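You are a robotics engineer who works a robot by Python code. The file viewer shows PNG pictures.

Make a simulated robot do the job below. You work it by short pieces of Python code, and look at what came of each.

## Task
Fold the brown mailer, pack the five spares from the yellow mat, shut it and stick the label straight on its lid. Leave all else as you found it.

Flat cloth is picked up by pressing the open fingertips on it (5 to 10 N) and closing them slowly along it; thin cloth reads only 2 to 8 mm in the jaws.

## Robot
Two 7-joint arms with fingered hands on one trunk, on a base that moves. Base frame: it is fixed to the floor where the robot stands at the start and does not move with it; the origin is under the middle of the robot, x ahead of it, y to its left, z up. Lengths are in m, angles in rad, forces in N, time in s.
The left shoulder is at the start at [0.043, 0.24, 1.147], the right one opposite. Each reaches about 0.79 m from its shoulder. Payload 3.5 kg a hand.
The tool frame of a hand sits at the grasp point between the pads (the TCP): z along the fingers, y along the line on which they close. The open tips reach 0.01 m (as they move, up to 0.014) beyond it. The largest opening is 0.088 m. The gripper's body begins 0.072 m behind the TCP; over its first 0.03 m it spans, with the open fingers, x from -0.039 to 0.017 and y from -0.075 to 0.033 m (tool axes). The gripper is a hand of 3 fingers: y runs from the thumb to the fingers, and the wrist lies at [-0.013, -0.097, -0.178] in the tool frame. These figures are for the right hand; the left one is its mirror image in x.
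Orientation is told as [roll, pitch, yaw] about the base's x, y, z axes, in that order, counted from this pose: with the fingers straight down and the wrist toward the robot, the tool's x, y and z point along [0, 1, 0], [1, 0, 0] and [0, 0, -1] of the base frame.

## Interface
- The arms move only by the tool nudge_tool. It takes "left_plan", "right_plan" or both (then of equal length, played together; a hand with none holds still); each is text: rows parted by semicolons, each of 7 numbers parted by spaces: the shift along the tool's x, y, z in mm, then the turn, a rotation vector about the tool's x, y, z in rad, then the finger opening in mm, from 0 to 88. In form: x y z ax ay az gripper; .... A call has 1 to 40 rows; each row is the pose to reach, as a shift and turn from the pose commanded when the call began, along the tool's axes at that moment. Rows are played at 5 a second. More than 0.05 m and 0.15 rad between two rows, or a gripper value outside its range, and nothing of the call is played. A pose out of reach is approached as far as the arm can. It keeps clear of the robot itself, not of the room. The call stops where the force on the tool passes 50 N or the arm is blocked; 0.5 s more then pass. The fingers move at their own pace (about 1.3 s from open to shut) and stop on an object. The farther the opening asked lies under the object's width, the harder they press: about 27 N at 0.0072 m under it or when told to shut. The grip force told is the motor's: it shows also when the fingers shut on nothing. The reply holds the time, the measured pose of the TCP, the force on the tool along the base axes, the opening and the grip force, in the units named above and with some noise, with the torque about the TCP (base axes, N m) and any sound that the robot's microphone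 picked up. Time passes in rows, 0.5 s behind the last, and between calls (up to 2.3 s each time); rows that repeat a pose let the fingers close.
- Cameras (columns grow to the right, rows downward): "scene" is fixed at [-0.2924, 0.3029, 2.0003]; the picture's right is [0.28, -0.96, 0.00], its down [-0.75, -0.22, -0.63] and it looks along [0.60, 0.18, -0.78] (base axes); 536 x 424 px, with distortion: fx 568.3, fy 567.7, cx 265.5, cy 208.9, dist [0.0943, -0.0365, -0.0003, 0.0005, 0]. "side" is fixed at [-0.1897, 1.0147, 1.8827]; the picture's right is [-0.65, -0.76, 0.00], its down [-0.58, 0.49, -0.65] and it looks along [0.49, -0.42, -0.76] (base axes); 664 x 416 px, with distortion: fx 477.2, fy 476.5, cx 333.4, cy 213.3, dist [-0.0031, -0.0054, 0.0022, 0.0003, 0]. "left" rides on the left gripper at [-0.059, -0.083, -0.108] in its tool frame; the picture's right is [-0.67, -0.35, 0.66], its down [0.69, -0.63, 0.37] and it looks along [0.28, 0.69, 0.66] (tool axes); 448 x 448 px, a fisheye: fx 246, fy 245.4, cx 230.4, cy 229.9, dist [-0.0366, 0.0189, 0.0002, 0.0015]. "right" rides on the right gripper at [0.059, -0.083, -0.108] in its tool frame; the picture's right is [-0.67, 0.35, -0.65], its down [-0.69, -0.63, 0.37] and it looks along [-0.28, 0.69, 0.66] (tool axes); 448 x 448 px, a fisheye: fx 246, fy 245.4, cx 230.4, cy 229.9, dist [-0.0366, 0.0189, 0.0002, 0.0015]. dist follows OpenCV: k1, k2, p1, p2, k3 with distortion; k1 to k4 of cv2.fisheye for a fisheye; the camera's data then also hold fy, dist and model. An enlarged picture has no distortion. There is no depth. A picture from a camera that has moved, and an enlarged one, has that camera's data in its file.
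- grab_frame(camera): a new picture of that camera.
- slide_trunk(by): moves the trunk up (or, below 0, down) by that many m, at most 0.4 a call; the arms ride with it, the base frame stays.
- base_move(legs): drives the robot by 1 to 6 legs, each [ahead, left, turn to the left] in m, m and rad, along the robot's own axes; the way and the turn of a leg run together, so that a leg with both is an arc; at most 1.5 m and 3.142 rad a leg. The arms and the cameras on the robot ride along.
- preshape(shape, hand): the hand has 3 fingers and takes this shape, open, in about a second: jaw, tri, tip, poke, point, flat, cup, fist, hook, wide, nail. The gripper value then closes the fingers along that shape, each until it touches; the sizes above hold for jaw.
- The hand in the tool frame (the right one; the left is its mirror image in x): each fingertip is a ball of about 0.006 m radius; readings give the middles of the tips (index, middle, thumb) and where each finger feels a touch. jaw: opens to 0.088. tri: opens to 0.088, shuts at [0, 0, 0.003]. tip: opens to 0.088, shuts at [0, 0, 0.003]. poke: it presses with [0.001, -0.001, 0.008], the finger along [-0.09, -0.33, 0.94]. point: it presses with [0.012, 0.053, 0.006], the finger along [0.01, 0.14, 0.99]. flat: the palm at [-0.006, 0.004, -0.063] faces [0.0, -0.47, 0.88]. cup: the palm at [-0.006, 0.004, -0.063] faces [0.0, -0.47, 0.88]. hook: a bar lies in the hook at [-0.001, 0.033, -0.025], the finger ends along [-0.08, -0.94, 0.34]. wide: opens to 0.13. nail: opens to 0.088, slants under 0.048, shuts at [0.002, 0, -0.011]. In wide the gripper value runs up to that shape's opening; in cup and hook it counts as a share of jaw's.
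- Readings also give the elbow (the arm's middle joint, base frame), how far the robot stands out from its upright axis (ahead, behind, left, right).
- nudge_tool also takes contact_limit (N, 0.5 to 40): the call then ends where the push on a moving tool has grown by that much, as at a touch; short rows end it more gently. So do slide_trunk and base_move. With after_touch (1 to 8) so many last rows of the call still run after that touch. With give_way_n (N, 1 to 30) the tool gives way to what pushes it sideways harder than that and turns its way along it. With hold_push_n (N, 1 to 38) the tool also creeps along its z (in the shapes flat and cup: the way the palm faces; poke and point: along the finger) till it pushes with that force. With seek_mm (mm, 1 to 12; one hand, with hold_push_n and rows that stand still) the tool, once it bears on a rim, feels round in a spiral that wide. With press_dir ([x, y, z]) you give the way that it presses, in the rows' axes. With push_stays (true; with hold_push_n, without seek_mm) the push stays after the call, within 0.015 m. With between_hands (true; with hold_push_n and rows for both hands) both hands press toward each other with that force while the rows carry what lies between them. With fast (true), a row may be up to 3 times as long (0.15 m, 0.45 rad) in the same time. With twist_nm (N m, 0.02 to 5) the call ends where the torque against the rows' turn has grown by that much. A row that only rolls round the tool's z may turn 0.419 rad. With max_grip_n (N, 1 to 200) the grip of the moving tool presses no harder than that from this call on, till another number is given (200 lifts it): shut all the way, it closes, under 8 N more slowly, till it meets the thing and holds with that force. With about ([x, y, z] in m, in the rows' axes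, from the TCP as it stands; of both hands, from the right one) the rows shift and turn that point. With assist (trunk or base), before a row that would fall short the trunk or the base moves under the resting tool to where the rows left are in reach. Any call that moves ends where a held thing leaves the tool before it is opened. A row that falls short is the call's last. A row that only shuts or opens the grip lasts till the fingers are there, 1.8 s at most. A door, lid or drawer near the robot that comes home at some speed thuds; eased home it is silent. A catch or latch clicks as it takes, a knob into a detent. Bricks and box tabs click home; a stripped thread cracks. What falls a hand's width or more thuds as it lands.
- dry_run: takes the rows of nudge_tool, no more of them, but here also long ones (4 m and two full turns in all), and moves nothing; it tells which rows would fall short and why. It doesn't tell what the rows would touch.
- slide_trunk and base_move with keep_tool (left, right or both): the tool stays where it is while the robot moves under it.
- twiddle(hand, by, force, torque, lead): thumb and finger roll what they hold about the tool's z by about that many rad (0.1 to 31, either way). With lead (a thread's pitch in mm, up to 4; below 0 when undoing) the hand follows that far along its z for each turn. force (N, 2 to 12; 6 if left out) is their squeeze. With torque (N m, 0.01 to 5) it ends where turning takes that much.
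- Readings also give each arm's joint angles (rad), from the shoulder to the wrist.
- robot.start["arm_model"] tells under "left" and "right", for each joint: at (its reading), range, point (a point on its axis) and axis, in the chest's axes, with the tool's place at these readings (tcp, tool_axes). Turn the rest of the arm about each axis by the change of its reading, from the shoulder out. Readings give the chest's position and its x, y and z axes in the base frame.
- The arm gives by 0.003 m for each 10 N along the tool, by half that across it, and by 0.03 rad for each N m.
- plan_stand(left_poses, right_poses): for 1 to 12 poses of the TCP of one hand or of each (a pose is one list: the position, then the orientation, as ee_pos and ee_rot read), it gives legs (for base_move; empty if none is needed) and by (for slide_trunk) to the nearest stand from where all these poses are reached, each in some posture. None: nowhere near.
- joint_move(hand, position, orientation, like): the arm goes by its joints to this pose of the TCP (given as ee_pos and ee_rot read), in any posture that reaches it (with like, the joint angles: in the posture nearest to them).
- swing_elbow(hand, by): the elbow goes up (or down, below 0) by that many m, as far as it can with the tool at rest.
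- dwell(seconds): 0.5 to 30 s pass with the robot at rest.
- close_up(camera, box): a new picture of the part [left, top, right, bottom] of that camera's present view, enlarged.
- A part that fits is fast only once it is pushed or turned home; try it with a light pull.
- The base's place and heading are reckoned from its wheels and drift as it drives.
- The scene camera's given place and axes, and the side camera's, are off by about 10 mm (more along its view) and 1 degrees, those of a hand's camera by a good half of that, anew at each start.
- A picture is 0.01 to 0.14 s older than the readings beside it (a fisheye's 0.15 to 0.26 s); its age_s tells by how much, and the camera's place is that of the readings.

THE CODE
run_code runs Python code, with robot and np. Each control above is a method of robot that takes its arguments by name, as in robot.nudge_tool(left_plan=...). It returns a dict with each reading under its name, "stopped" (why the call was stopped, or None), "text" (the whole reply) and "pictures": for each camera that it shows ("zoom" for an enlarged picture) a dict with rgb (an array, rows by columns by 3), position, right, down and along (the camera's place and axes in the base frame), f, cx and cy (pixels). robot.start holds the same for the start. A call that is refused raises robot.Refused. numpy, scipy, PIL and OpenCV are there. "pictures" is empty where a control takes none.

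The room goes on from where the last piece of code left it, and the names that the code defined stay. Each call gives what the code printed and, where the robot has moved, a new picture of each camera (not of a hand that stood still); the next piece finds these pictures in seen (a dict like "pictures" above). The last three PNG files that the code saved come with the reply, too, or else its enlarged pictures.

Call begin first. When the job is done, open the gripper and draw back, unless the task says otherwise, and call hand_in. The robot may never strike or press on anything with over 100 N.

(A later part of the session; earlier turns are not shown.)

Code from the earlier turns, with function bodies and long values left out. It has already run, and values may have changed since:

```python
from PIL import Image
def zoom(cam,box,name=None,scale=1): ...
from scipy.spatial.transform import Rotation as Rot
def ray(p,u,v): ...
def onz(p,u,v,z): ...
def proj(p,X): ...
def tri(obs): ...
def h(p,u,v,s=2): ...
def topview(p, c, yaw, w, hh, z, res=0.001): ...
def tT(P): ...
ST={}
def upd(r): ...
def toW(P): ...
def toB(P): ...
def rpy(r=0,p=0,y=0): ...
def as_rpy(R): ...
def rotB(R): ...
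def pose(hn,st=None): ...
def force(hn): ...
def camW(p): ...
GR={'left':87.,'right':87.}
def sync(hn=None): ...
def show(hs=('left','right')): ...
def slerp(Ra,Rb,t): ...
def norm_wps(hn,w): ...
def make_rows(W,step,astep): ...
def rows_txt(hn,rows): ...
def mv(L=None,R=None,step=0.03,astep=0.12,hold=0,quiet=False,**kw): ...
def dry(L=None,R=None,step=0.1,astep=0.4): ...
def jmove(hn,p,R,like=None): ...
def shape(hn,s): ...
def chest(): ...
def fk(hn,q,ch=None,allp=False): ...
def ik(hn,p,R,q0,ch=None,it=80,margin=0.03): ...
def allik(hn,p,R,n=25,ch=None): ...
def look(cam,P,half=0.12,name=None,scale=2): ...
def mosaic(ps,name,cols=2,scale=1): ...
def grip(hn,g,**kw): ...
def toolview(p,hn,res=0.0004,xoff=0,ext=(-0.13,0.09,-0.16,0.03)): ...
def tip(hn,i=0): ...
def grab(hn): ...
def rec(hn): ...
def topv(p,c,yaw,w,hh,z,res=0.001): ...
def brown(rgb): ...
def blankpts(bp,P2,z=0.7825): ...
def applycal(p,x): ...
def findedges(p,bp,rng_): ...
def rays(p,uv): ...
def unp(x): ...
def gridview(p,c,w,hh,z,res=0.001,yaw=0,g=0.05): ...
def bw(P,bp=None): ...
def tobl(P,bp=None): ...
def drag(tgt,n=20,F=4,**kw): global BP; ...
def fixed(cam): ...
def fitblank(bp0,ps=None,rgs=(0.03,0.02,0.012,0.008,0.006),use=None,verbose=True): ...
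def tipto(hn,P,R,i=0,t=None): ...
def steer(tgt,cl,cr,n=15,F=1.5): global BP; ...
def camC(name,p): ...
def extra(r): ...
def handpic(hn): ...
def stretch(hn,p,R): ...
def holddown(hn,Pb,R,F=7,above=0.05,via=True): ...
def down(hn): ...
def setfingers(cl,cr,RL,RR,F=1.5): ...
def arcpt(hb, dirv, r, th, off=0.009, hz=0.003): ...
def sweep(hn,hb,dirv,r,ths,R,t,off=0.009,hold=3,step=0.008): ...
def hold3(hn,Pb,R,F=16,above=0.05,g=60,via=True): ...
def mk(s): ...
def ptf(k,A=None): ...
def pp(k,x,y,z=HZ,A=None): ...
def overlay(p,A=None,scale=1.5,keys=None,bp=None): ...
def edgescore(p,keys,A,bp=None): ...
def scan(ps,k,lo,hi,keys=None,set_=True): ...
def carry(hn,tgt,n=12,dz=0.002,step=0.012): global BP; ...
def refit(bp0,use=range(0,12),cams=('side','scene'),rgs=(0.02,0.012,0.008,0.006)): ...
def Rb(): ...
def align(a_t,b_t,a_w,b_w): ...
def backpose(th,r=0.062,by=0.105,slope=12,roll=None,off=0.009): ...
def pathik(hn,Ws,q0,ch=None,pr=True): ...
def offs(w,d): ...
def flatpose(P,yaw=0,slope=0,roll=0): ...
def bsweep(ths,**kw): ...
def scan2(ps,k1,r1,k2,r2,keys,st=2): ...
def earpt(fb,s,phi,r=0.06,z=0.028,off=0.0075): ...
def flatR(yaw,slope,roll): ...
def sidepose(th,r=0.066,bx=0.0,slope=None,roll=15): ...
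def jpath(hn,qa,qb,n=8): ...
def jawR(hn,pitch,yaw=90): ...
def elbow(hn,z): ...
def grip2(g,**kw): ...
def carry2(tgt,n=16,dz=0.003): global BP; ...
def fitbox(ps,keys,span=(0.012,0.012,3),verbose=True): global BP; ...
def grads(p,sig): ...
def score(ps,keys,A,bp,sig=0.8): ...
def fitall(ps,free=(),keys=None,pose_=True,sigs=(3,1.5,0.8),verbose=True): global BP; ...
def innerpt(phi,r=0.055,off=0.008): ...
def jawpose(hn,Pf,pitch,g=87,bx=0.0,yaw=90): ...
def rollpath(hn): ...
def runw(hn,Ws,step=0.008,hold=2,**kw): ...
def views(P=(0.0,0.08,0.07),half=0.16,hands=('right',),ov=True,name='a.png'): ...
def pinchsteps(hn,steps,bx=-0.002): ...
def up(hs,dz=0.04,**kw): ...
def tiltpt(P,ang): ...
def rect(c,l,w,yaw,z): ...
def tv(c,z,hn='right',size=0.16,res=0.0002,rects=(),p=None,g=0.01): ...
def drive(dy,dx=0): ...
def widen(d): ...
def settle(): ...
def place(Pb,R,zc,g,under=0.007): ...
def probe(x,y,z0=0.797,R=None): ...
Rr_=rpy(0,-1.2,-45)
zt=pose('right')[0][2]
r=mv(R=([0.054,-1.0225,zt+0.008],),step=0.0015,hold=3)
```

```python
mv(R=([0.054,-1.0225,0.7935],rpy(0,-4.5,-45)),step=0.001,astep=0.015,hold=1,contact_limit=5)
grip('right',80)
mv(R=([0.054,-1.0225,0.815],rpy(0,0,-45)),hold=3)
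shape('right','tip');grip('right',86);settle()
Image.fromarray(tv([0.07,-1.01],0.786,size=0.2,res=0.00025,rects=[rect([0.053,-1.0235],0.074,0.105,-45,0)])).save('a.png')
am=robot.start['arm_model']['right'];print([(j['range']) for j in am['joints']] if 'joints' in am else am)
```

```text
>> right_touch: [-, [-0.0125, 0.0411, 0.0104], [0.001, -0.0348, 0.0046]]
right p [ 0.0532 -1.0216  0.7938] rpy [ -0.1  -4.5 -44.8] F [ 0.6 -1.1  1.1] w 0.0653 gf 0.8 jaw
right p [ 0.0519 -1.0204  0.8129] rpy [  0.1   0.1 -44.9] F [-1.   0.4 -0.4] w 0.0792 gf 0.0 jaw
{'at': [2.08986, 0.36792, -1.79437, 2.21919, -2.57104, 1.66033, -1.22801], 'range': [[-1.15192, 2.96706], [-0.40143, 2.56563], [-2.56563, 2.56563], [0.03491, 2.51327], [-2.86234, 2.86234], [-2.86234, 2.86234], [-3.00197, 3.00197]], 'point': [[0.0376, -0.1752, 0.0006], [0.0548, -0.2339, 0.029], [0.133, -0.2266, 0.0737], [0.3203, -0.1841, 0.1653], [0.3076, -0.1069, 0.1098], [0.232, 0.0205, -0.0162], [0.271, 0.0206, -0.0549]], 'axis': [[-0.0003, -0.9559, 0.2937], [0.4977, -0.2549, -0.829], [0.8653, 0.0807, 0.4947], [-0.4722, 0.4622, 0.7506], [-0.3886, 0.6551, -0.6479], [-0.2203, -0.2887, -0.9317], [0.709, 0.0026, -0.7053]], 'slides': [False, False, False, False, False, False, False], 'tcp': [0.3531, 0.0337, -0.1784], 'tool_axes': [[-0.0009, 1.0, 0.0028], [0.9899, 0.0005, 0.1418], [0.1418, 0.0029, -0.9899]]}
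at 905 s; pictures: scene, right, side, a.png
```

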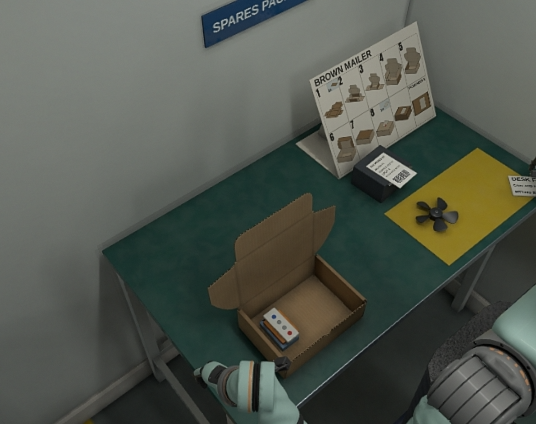

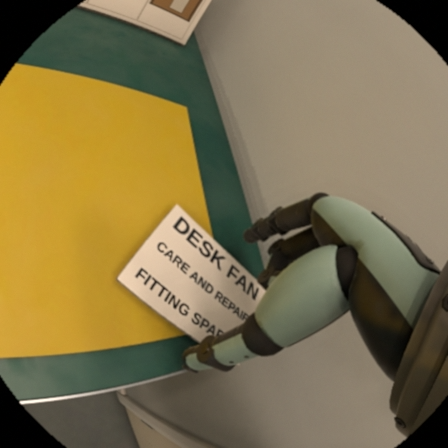

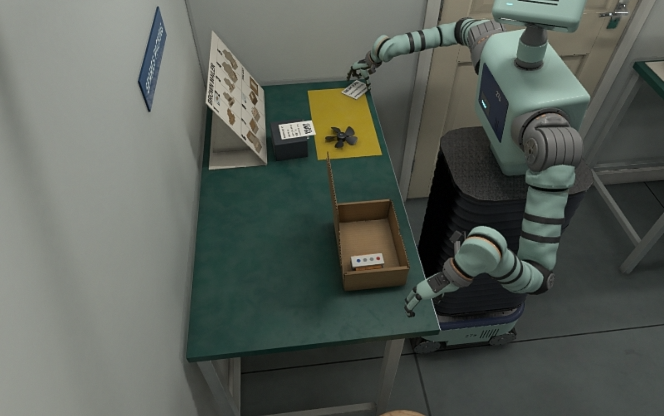

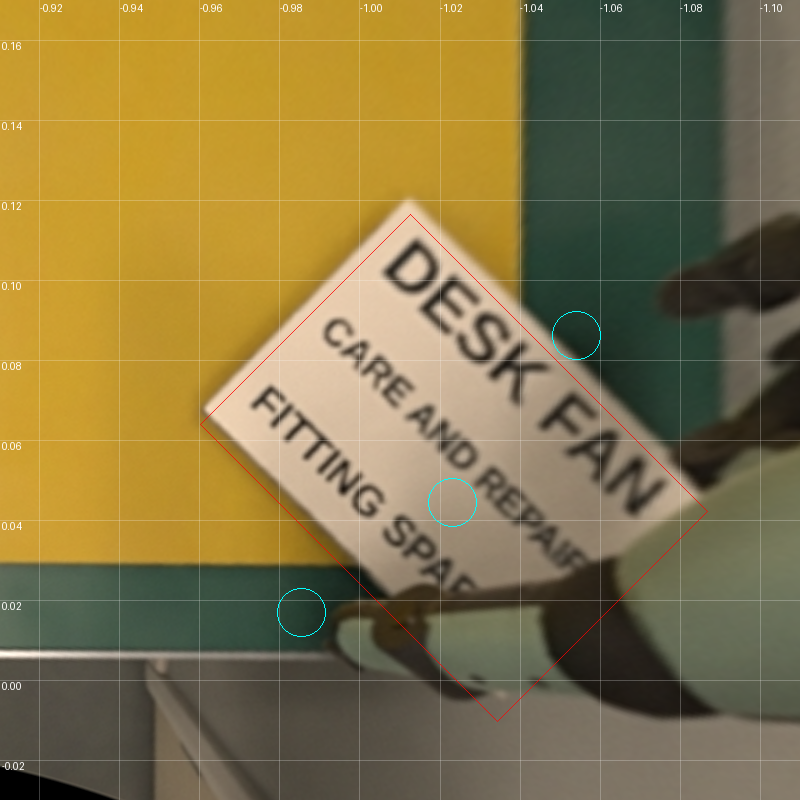

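```python
Rr_=rpy(0,-0.5,-45.5);c=[0.056,-1.024]
mv(R=([*c,0.797],Rr_),quiet=True,hold=1)
r=mv(R=([*c,0.7900],),step=0.002,hold=2,contact_limit=4)
r=upd(robot.nudge_tool(right_plan=';'.join(['0 0 0 0 0 0 69']*7),max_grip_n=2.5));GR['right']=69;extra(r);show()
W_=[([0.066,-1.005,0.7903],rpy(0,-0.5,-55)),([0.066,-0.975,0.7900],rpy(0,-0.5,-90))]
dry(R=W_+[([0.0,-0.975,0.79],rpy(0,-0.5,-90))])
r=mv(R=W_,step=0.004,astep=0.04,contact_limit=8);settle()
print(ST['right_touch'],toW(ST['right_elbow']),ST['right_joint angles'])
Image.fromarray(tv([0.06,-0.98],0.786,size=0.2,res=0.00025,rects=[rect([0.066,-0.975],0.074,0.105,-90,0)])).save('a.png')
```

```text
right p [ 0.0567 -1.0228  0.7911] rpy [  0.1  -0.5 -45.4] F [-0.4  0.6  0.5] w 0.0756 gf 0.0 tip
  >> right_touch: [[0.0004, 0.0356, 0.0045], -, [-0.0004, -0.0394, 0.0053]]
left p [0.084  0.0262 0.9414] rpy [ 0.1  0.1 14.6] F [0.2 1.3 0.5] w 0.0504 gf 0.1 jaw
right p [ 0.0567 -1.0226  0.7916] rpy [  0.1  -0.3 -45.4] F [-0.1 -0.3  0.2] w 0.0705 gf 2.6 tip
every row is in reach
right fingertips at the last pose, as now bent (base frame): [[0.914, -0.132, 0.788], [0.874, -0.113, 0.835], [0.845, -0.085, 0.787]]
  >> right_touch: [[-0.0001, 0.0431, 0.008], -, [0.0015, -0.0338, 0.0056]]
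right p [ 0.0693 -0.9758  0.7926] rpy [  0.3  -1.1 -89.8] F [ 1.2 -1.7  4.1] w 0.0699 gf 2.4 tip
[[-0.0016, 0.0428, 0.0079], None, [0.001, -0.034, 0.0059]] [-0.2302 -0.8782  0.9294] [0.096, 0.686, 0.117, 1.808, 0.824, -2.239, 2.29]
at 918 s; pictures: scene, right, side, a.png
```

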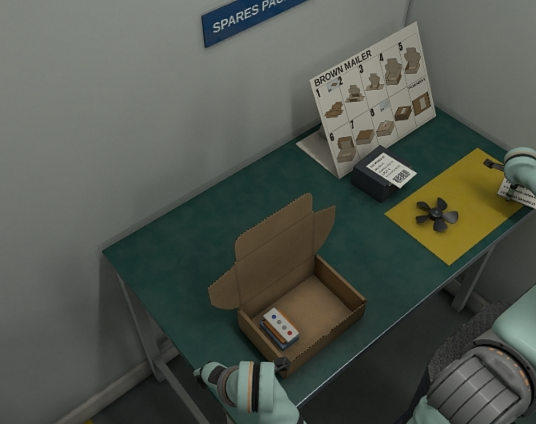

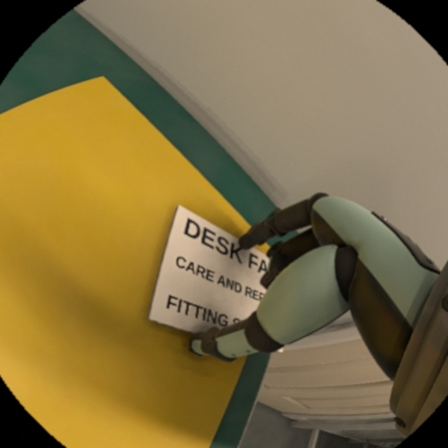

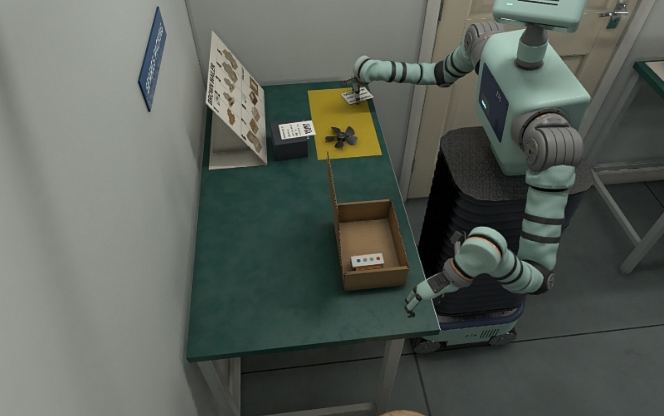

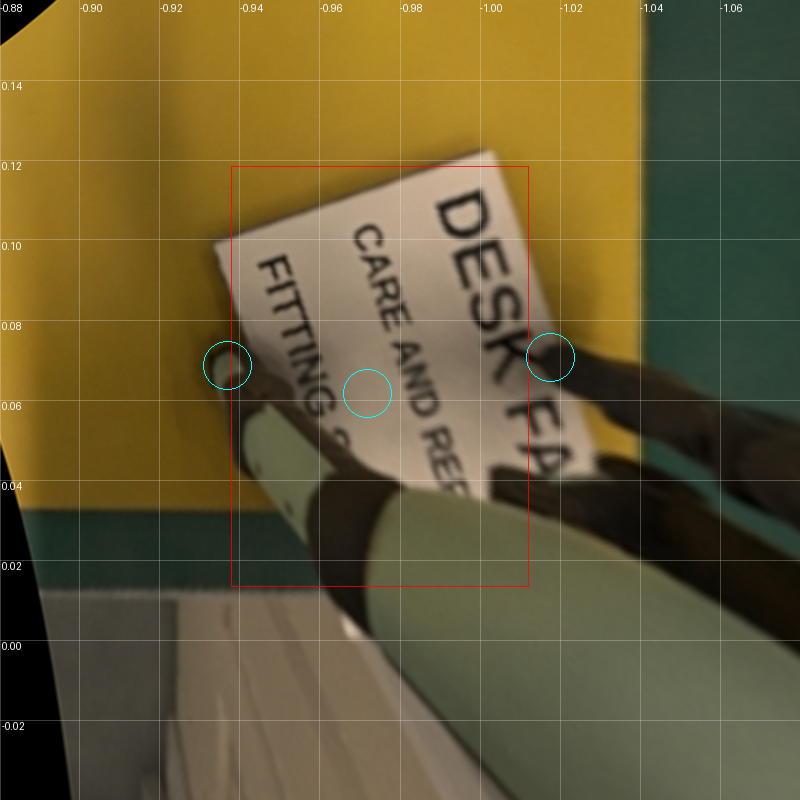

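```python
mv(R=(pose('right')[0]+[0,0,0.003],),quiet=True)
grip('right',86)
up(['right'],0.012)
Rr_=rpy(0,-0.5,-72);c=[0.061,-0.985]
mv(R=([*c,0.803],Rr_),hold=3);settle()
Image.fromarray(tv([0.06,-0.98],0.786,size=0.2,res=0.00025,rects=[rect(c,0.074,0.105,-72,0)])).save('a.png')
```

```text
>> stopped in row 1 (right hand): the held thing left the tool; the commanded pose is now the measured one
right p [ 0.0619 -0.9836  0.8043] rpy [ -0.2  -0.5 -71.9] F [-0.1  0.5 -0.1] w 0.0811 gf 0.0 tip
at 926 s; pictures: scene, right, side, a.png
```

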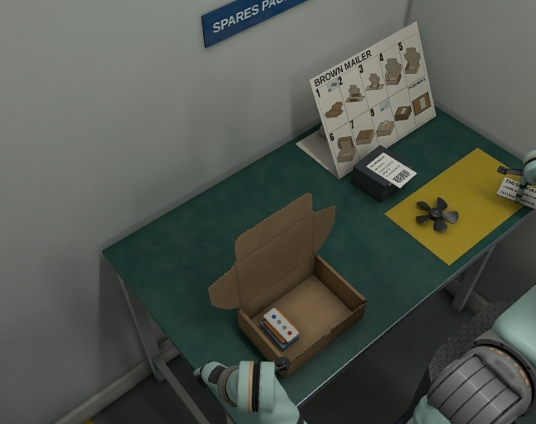

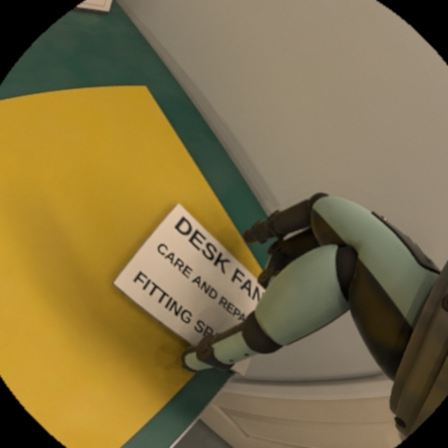

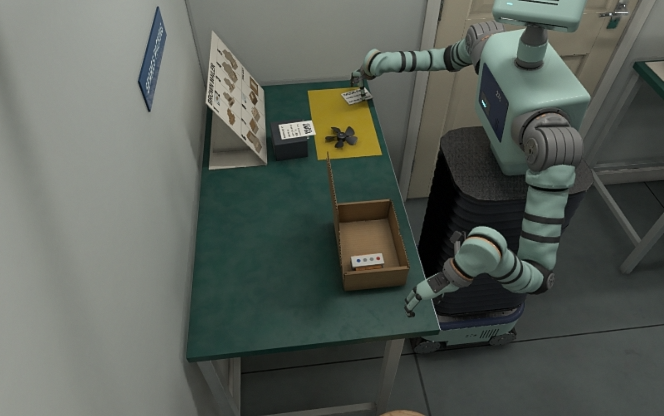

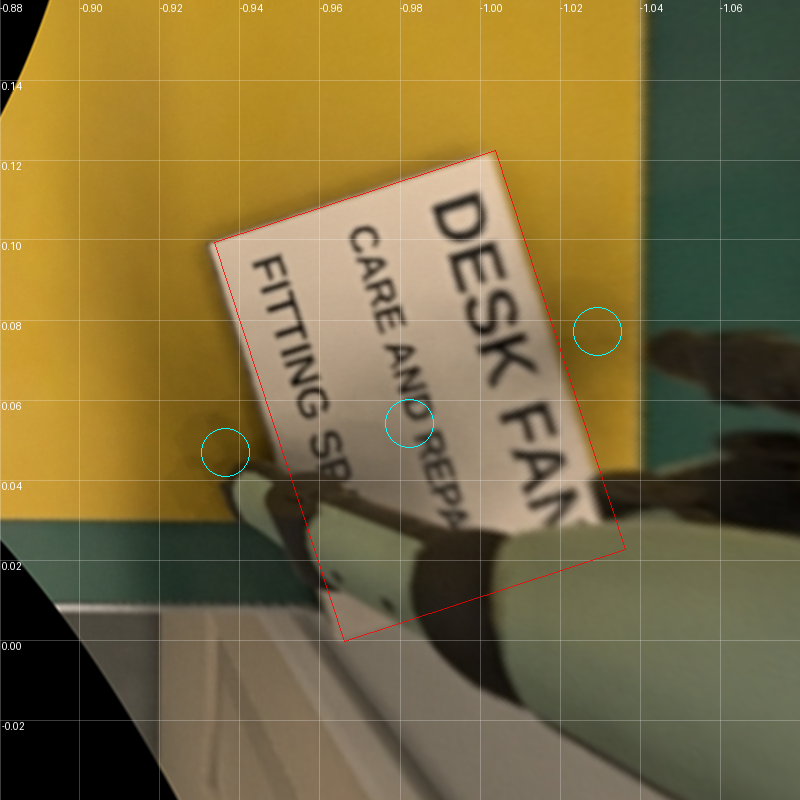

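```python
r=mv(R=([*c,0.7895],),step=0.002,hold=3)
r=upd(robot.nudge_tool(right_plan=';'.join(['0 0 0 0 0 0 70']*7),max_grip_n=2.2));GR['right']=70;extra(r);show()
W_=[([0.055,-0.98,0.7893],rpy(0,-0.5,-90)),([0.036,-0.98,0.7893],rpy(0,-0.5,-90))]
r=mv(R=W_,step=0.003,astep=0.03,contact_limit=8);settle()
print(ST['right_touch'],toW(ST['right_elbow']),ST['right_joint angles'])
Image.fromarray(tv([0.04,-0.98],0.786,size=0.2,res=0.00025,rects=[rect([0.036,-0.98],0.074,0.105,-90,0)])).save('a.png')
look('side',[0.03,-0.98,0.80],0.07,'b.png',1.5);
```

```text
right p [ 0.0598 -0.9843  0.7907] rpy [ -0.2  -0.5 -72. ] F [ 1.5 -0.4  0.3] w 0.0811 gf 0.1 tip
  >> right_touch: [[-0.0002, 0.0379, 0.0063], -, [0.0003, -0.0357, 0.0056]]
left p [0.0841 0.0262 0.9413] rpy [ 0.1  0.1 14.6] F [ 0.1 -0.4  0.1] w 0.0504 gf 0.2 jaw
right p [ 0.0598 -0.9843  0.791 ] rpy [ -0.2  -0.5 -72. ] F [ 0.1 -0.   1. ] w 0.0724 gf 2.2 tip
  >> right_touch: [[-0.0002, 0.0371, 0.0049], -, [0.0002, -0.0438, 0.0083]]
right p [ 0.0357 -0.9794  0.7901] rpy [  0.1  -0.5 -90.1] F [2.  0.5 4. ] w 0.0678 gf 0.5 tip
[[-0.0001, 0.0365, 0.0047], None, [0.0001, -0.0441, 0.0076]] [-0.2611 -0.8769  0.9265] [-0.009, 0.672, 0.173, 1.892, 0.829, -2.229, 2.271]
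at 935 s; pictures: scene, right, side, a.png, b.png
```

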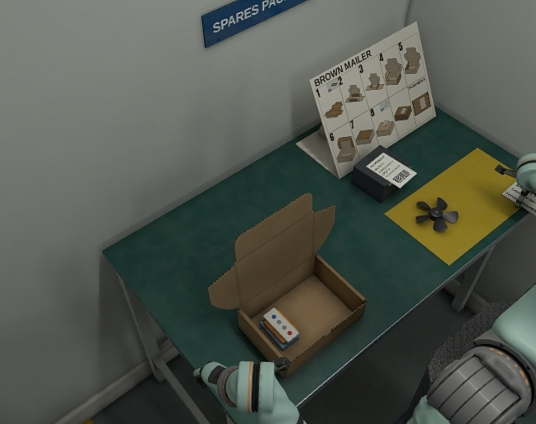

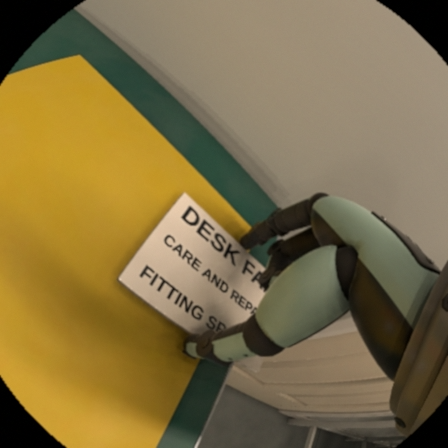

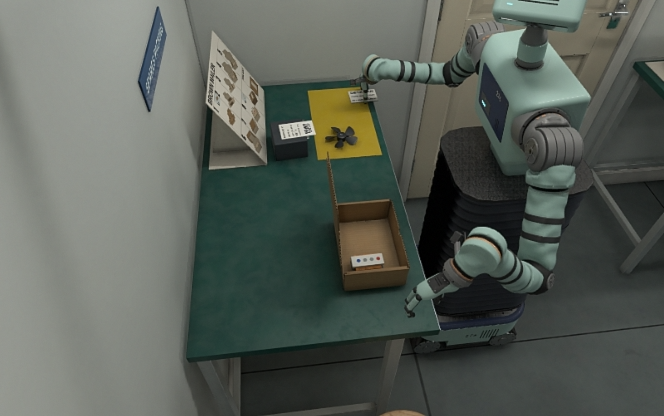

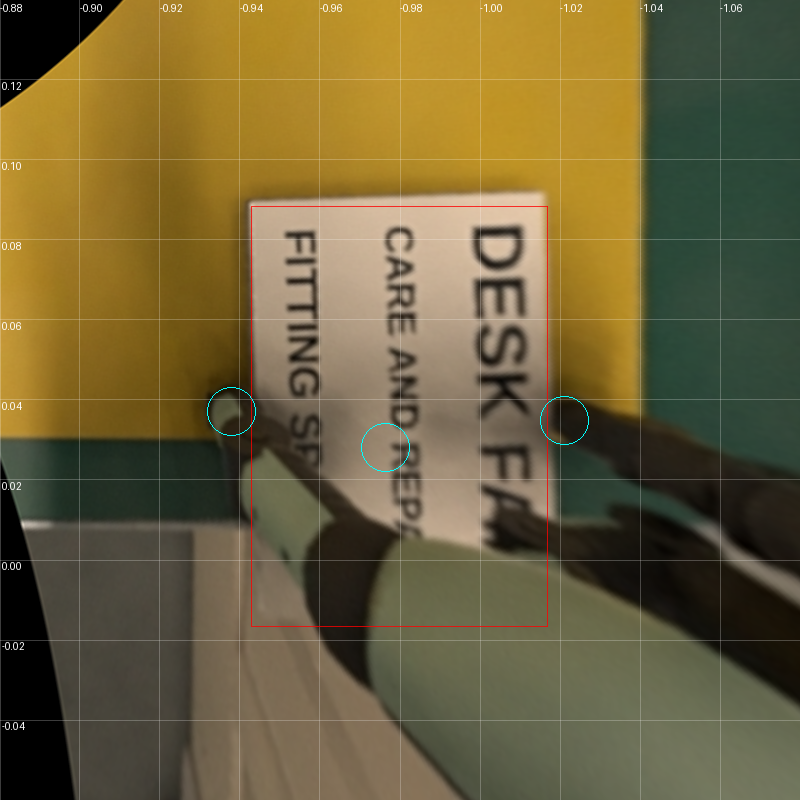

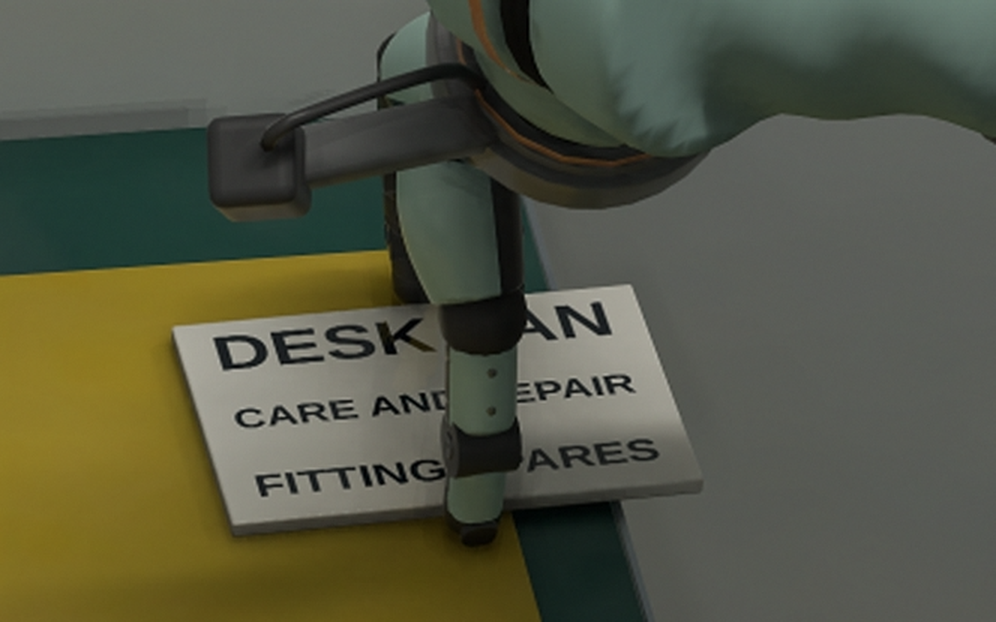

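```python
r=mv(R=([0.019,-0.98,0.7893],),step=0.002,hold=2,contact_limit=8)
grip('right',86)
up(['right'],0.015)
shape('right','jaw');grip('right',86)
mv(R=([-0.006,-0.98,0.808],rpy(0,0,-88.5)),hold=3);settle()
print(ST['right_fingertips'],toW(ST['right_elbow']),ST['right_joint angles'])
Image.fromarray(tv([0.02,-0.98],0.786,size=0.2,res=0.00025,rects=[rect([0.021,-0.98],0.074,0.105,-88.5,0)])).save('a.png')
pS=look('side',[0.02,-0.98,0.79],0.06,'b.png',2);
```

```text
>> right_touch: [[-0.0005, 0.0378, 0.0047], -, [0.0016, -0.0365, 0.0042]]
right p [ 0.019  -0.9795  0.7894] rpy [  0.   -0.7 -89.9] F [ 0.3 -0.1  0.5] w 0.0677 gf 0.9 tip
right p [-0.0057 -0.9793  0.8085] rpy [ -0.3   0.  -88.3] F [ 0.4  0.1 -0.1] w 0.0861 gf 0.1 jaw
[[0.0053, 0.0448, 0.0033], [-0.0098, 0.0487, 0.0026], [0.0003, -0.05, 0.0014]] [-0.3039 -0.8805  0.932 ] [-0.148, 0.672, 0.264, 2.054, 0.899, -2.265, 2.246]
at 948 s; pictures: scene, right, side, a.png, b.png
```

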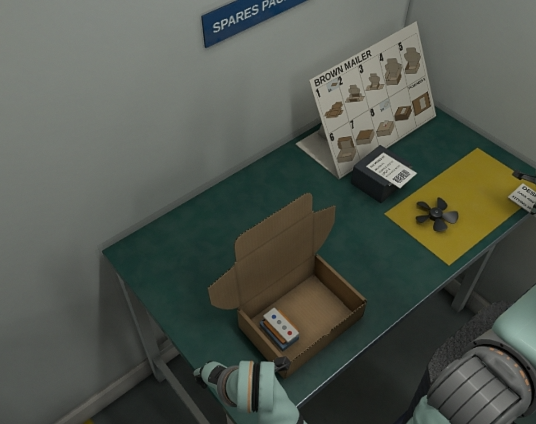

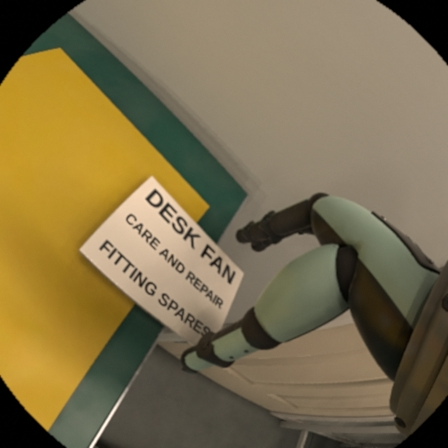

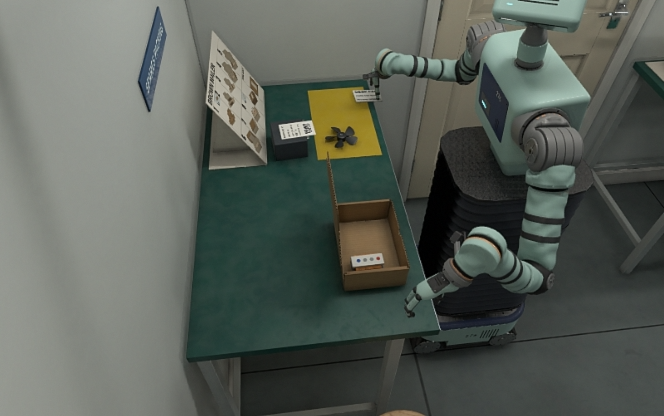

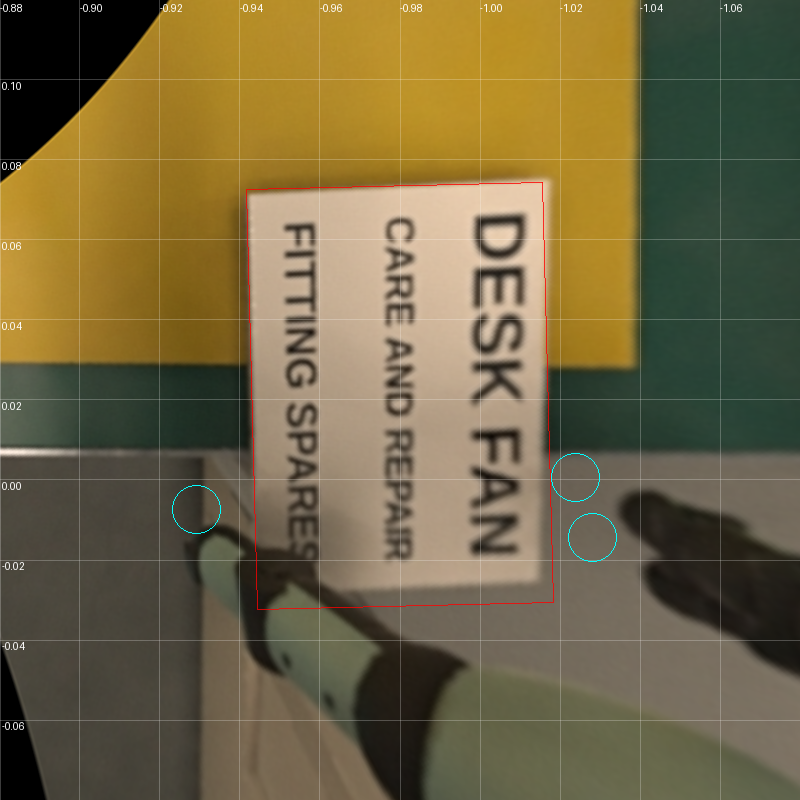

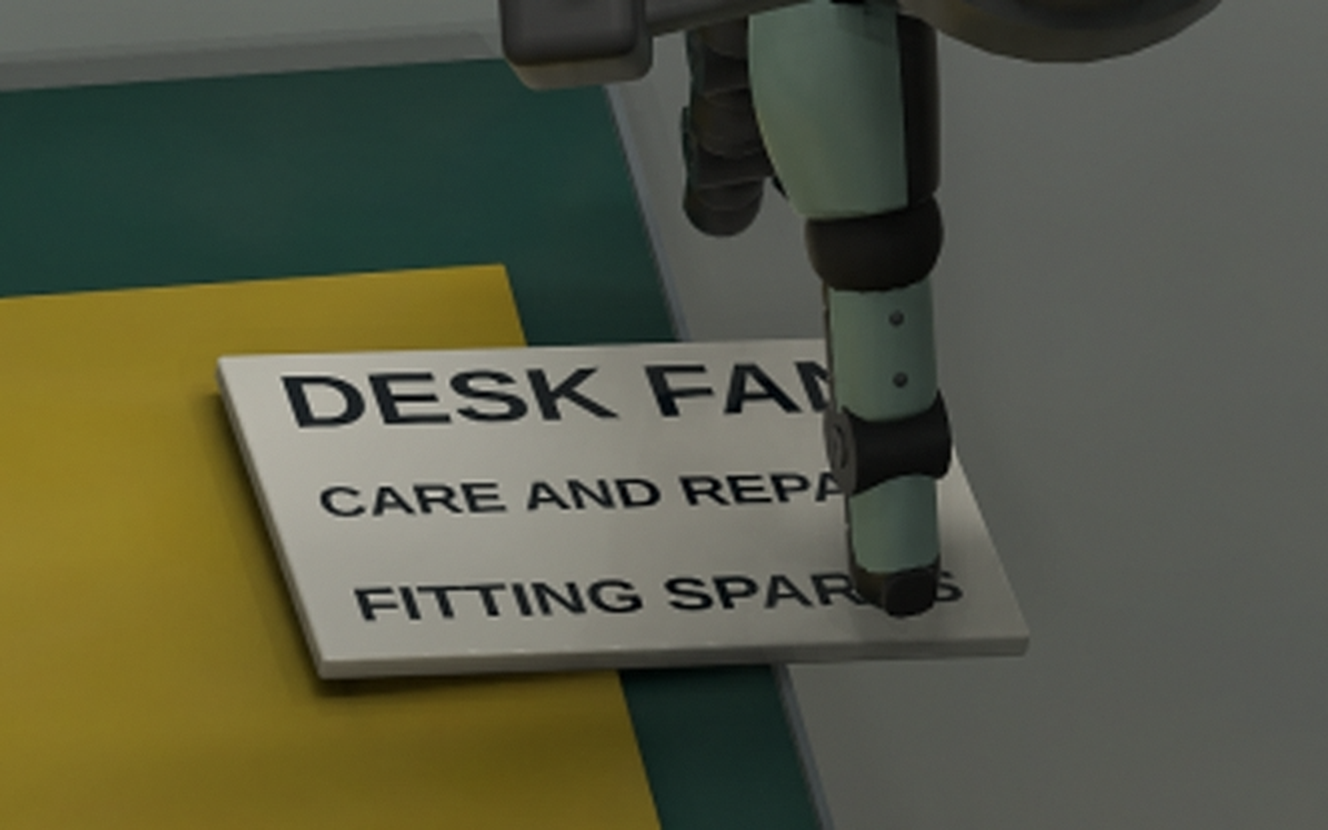

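```python
Rb=Rot.from_euler('y',-5,degrees=True).as_matrix()@rpy(0,0,-88.5)
c=[-0.0085,-0.9815]
mv(R=([*c,0.795],Rb),hold=2,quiet=True)
r=mv(R=([*c,0.7805],Rb),step=0.002,hold=2,contact_limit=2)
if not r['stopped']:
    r=upd(robot.nudge_tool(right_plan=';'.join(['0 0 0 0 0 0 62']*9),max_grip_n=7));GR['right']=62;extra(r);show()
    print(ST['right_fingertips'])
pS=look('side',[0.02,-0.98,0.79],0.06,'b.png',2);
```

```text
right p [-0.0091 -0.9805  0.7822] rpy [  4.7  -0.3 -88.5] F [-0.5 -0.7  1.1] w 0.0861 gf 0.1 jaw
  >> right_touch: [[0.0049, 0.0358, 0.0019], [-0.0095, 0.0359, 0.0025], [0.0002, -0.0387, -0.0013]]
left p [0.0848 0.0265 0.9409] rpy [ 0.1  0.1 14.6] F [-0.9 -0.7 -0.5] w 0.0504 gf 0.0 jaw
right p [-0.0091 -0.9805  0.7822] rpy [  4.7  -0.3 -88.5] F [-0.  -0.1  0.8] w 0.0717 gf 7.1 jaw
[[0.0054, 0.0405, 0.0036], [-0.0099, 0.04, 0.004], [-0.0004, -0.0416, 0.003]]
at 954 s; pictures: scene, right, side, b.png
```

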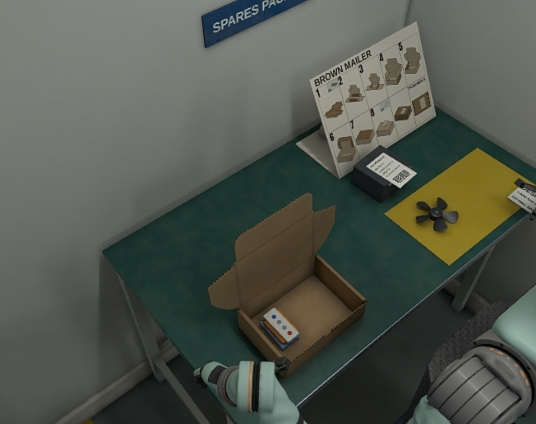

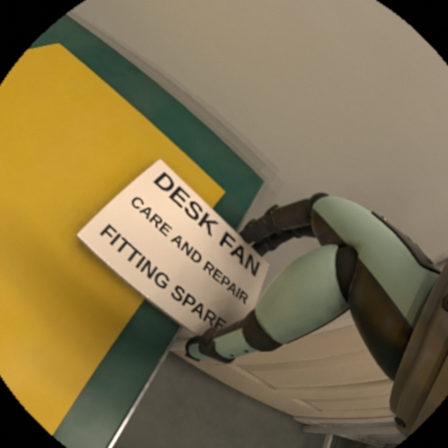

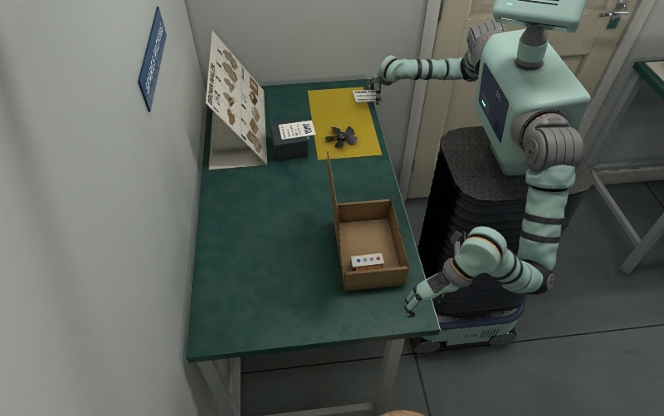

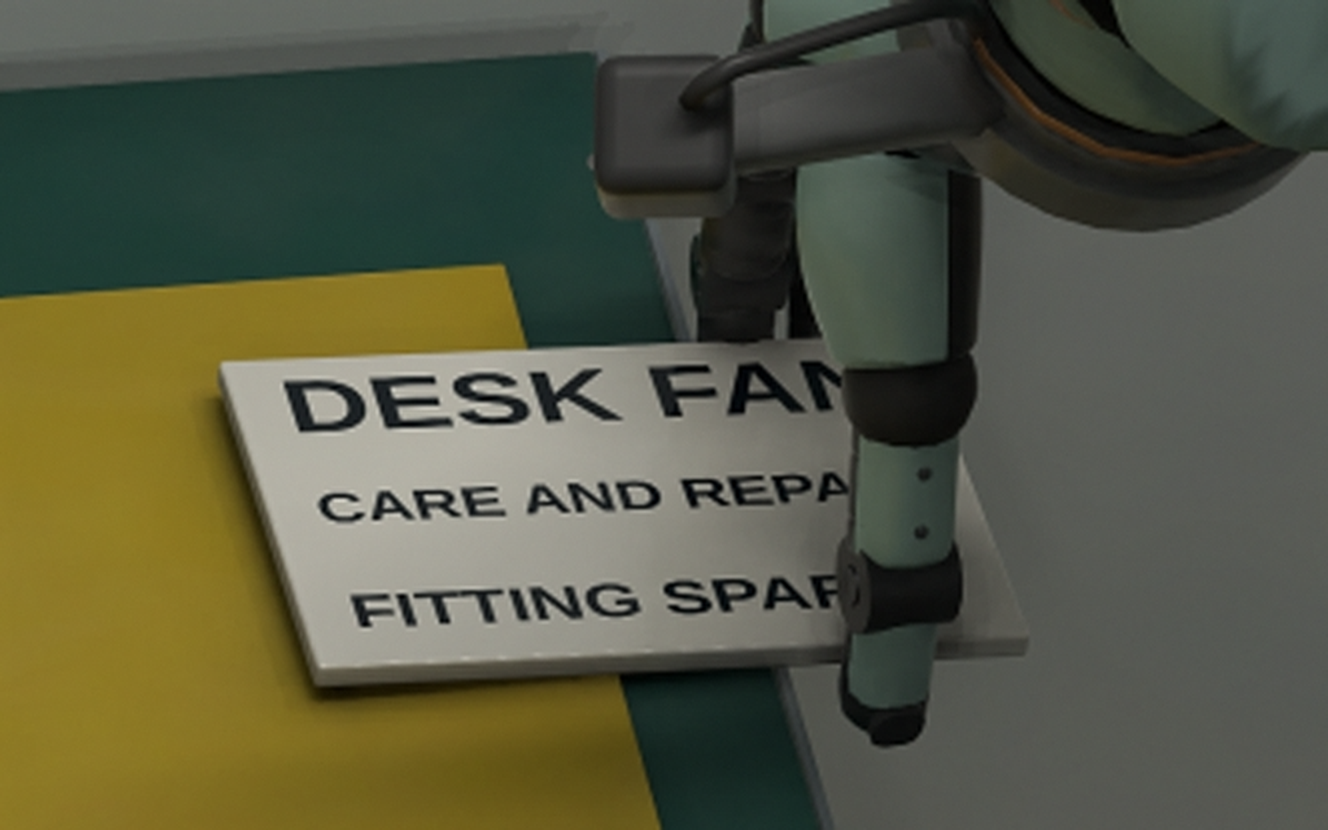

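```python
r=upd(robot.nudge_tool(right_plan=';'.join(['0 0 0 0 0 0 62']*3),max_grip_n=10));extra(r)
r=mv(R=([*c,0.797],Rb),step=0.002,hold=1)
if not r['stopped']:
    r=mv(R=([0.06,-0.97,0.80],Rb),step=0.01,hold=1)
    p1=handpic('right');r=upd(robot.dwell(seconds=5));extra(r);p2=handpic('right')
    mosaic([p1,p2],'a.png',2,1.5)
pS=look('side',[0.08,-0.97,0.80],0.07,'b.png',1.5);
```

```text
>> right_touch: [[0.0051, 0.0363, 0.0021], [-0.0091, 0.0358, 0.0015], [0.0001, -0.0381, 0.0005]]
  >> right_touch: [[0.005, 0.0362, 0.0014], [-0.0084, 0.0369, -0.0022], [-0.0002, -0.0372, 0.0001]]
right p [-0.0086 -0.9814  0.7978] rpy [  4.7  -0.3 -88.5] F [ 0.2 -0.7 -0.5] w 0.0705 gf 10.1 jaw
  >> right_touch: [[0.005, 0.0374, 0.0015], [-0.0085, 0.0366, -0.0025], [0.0006, -0.0372, 0.0003]]
right p [ 0.0601 -0.97    0.7997] rpy [  5.2  -0.2 -88.5] F [-1.1  0.6 -0.7] w 0.0698 gf 9.7 jaw
  >> right_touch: [[0.0052, 0.0366, 0.0024], [-0.0096, 0.0373, -0.0018], [0.0005, -0.0373, -0.0012]]
at 963 s; pictures: scene, right, side, a.png, b.png
```

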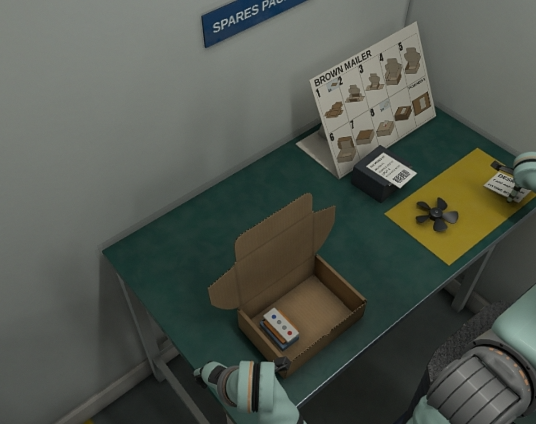

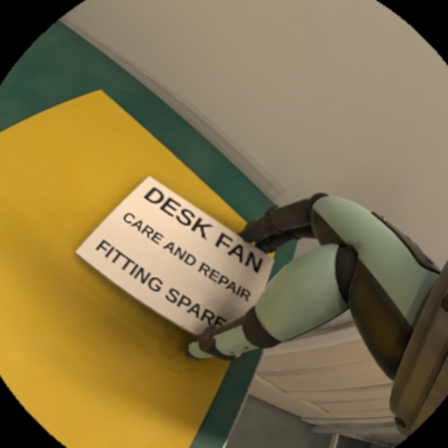

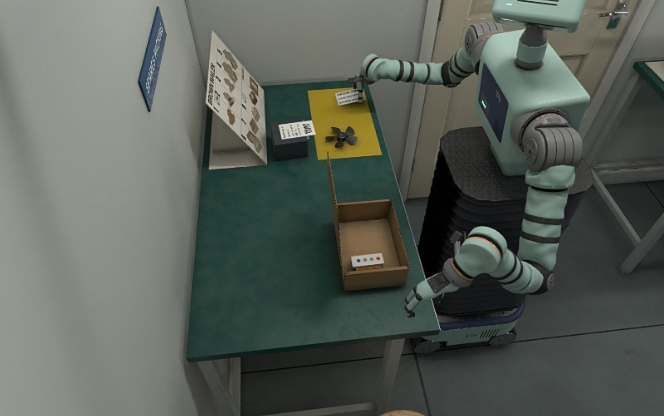

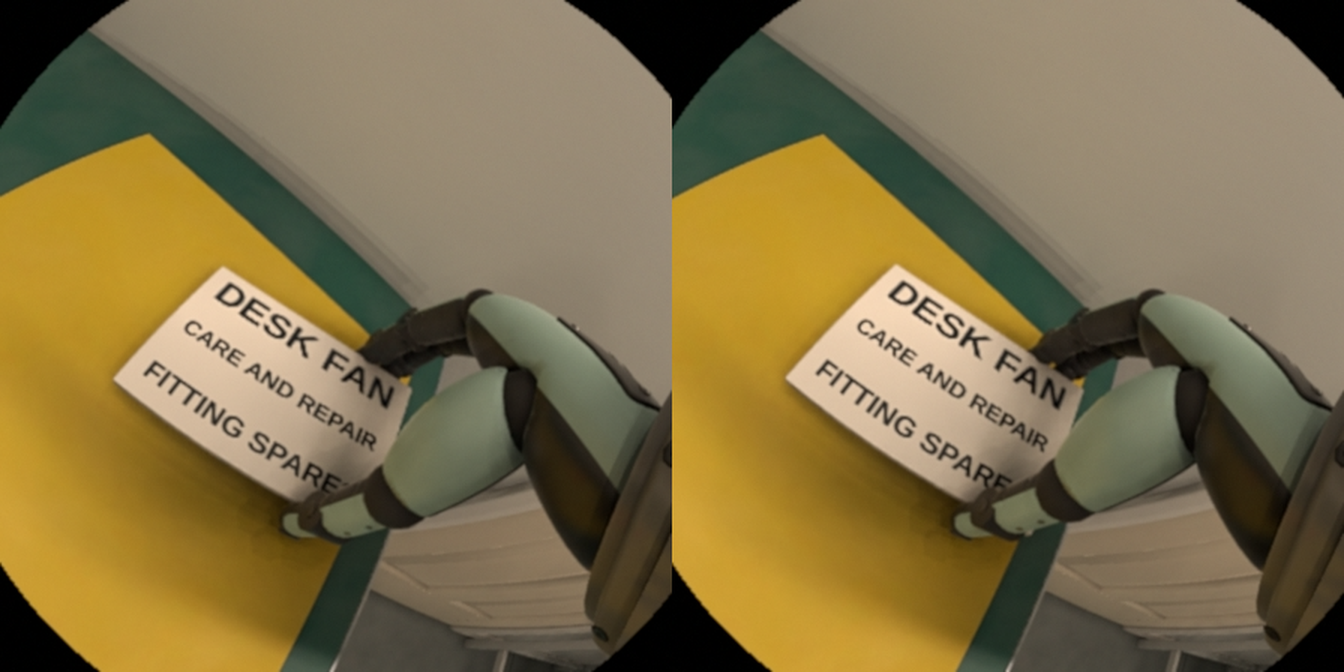

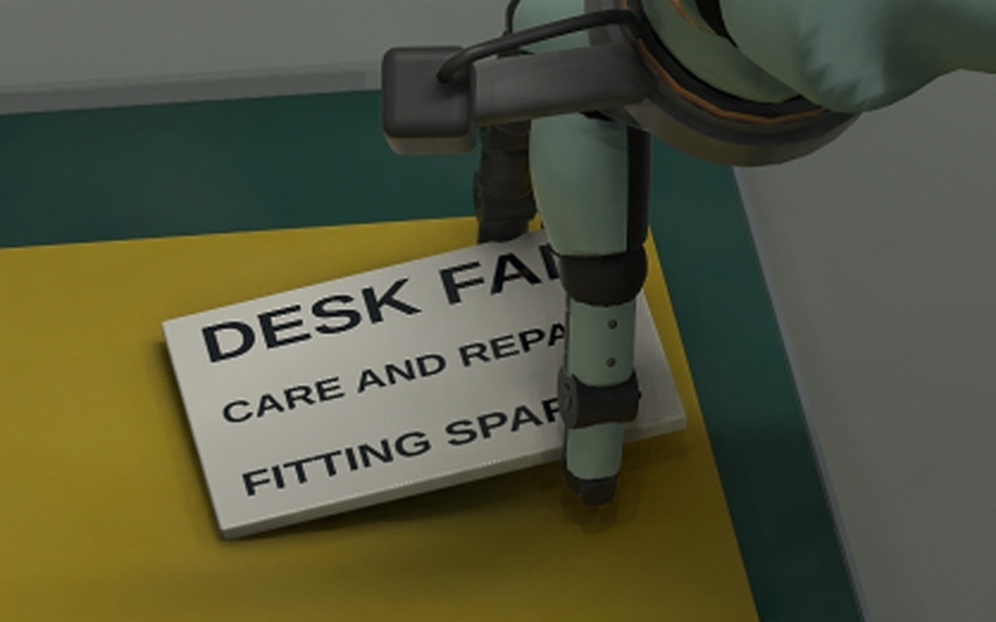

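```python
L_=0.082;x0=0.06+L_*np.cos(np.radians(12))
def bkarc(a): return ([x0-L_*np.cos(np.radians(a)),-0.968,0.784+L_*np.sin(np.radians(a))],rpy(0,0,-88.5))
ims=[]
for a0,a1 in((12,35),(35,60)):
    r=mv(R=[bkarc(a) for a in np.linspace(a0,a1,4)[1:]],step=0.005,hold=2)
    print(ST['right_fingertips'])
    ims+= [look('side',[0.11,-0.97,0.82],0.08),handpic('right')]
    if r['stopped']: break
mosaic(ims,'a.png',2,1.4)
```

```text
>> right_touch: [[0.0045, 0.0373, 0.0023], [-0.0087, 0.0374, -0.0041], [0.0003, -0.037, -0.0021]]
right p [ 0.073  -0.9669  0.8321] rpy [ -0.1   0.1 -88.4] F [ 0.6  0.  -1. ] w 0.0725 gf 9.4 jaw
[[0.0046, 0.0405, 0.004], [-0.0101, 0.0375, 0.0038], [0.0003, -0.0426, 0.0034]]
  >> right_touch: [[0.0054, 0.0367, 0.0008], [-0.007, 0.0371, -0.004], [0.0013, -0.0365, 0.0004]]
right p [ 0.0998 -0.9676  0.856 ] rpy [ -0.1   0.1 -88.5] F [-0.3 -0.7 -0.6] w 0.0711 gf 10.3 jaw
[[0.0052, 0.0406, 0.0038], [-0.0088, 0.0369, 0.0033], [0.0006, -0.0407, 0.0031]]
at 968 s; pictures: scene, right, side, a.png
```

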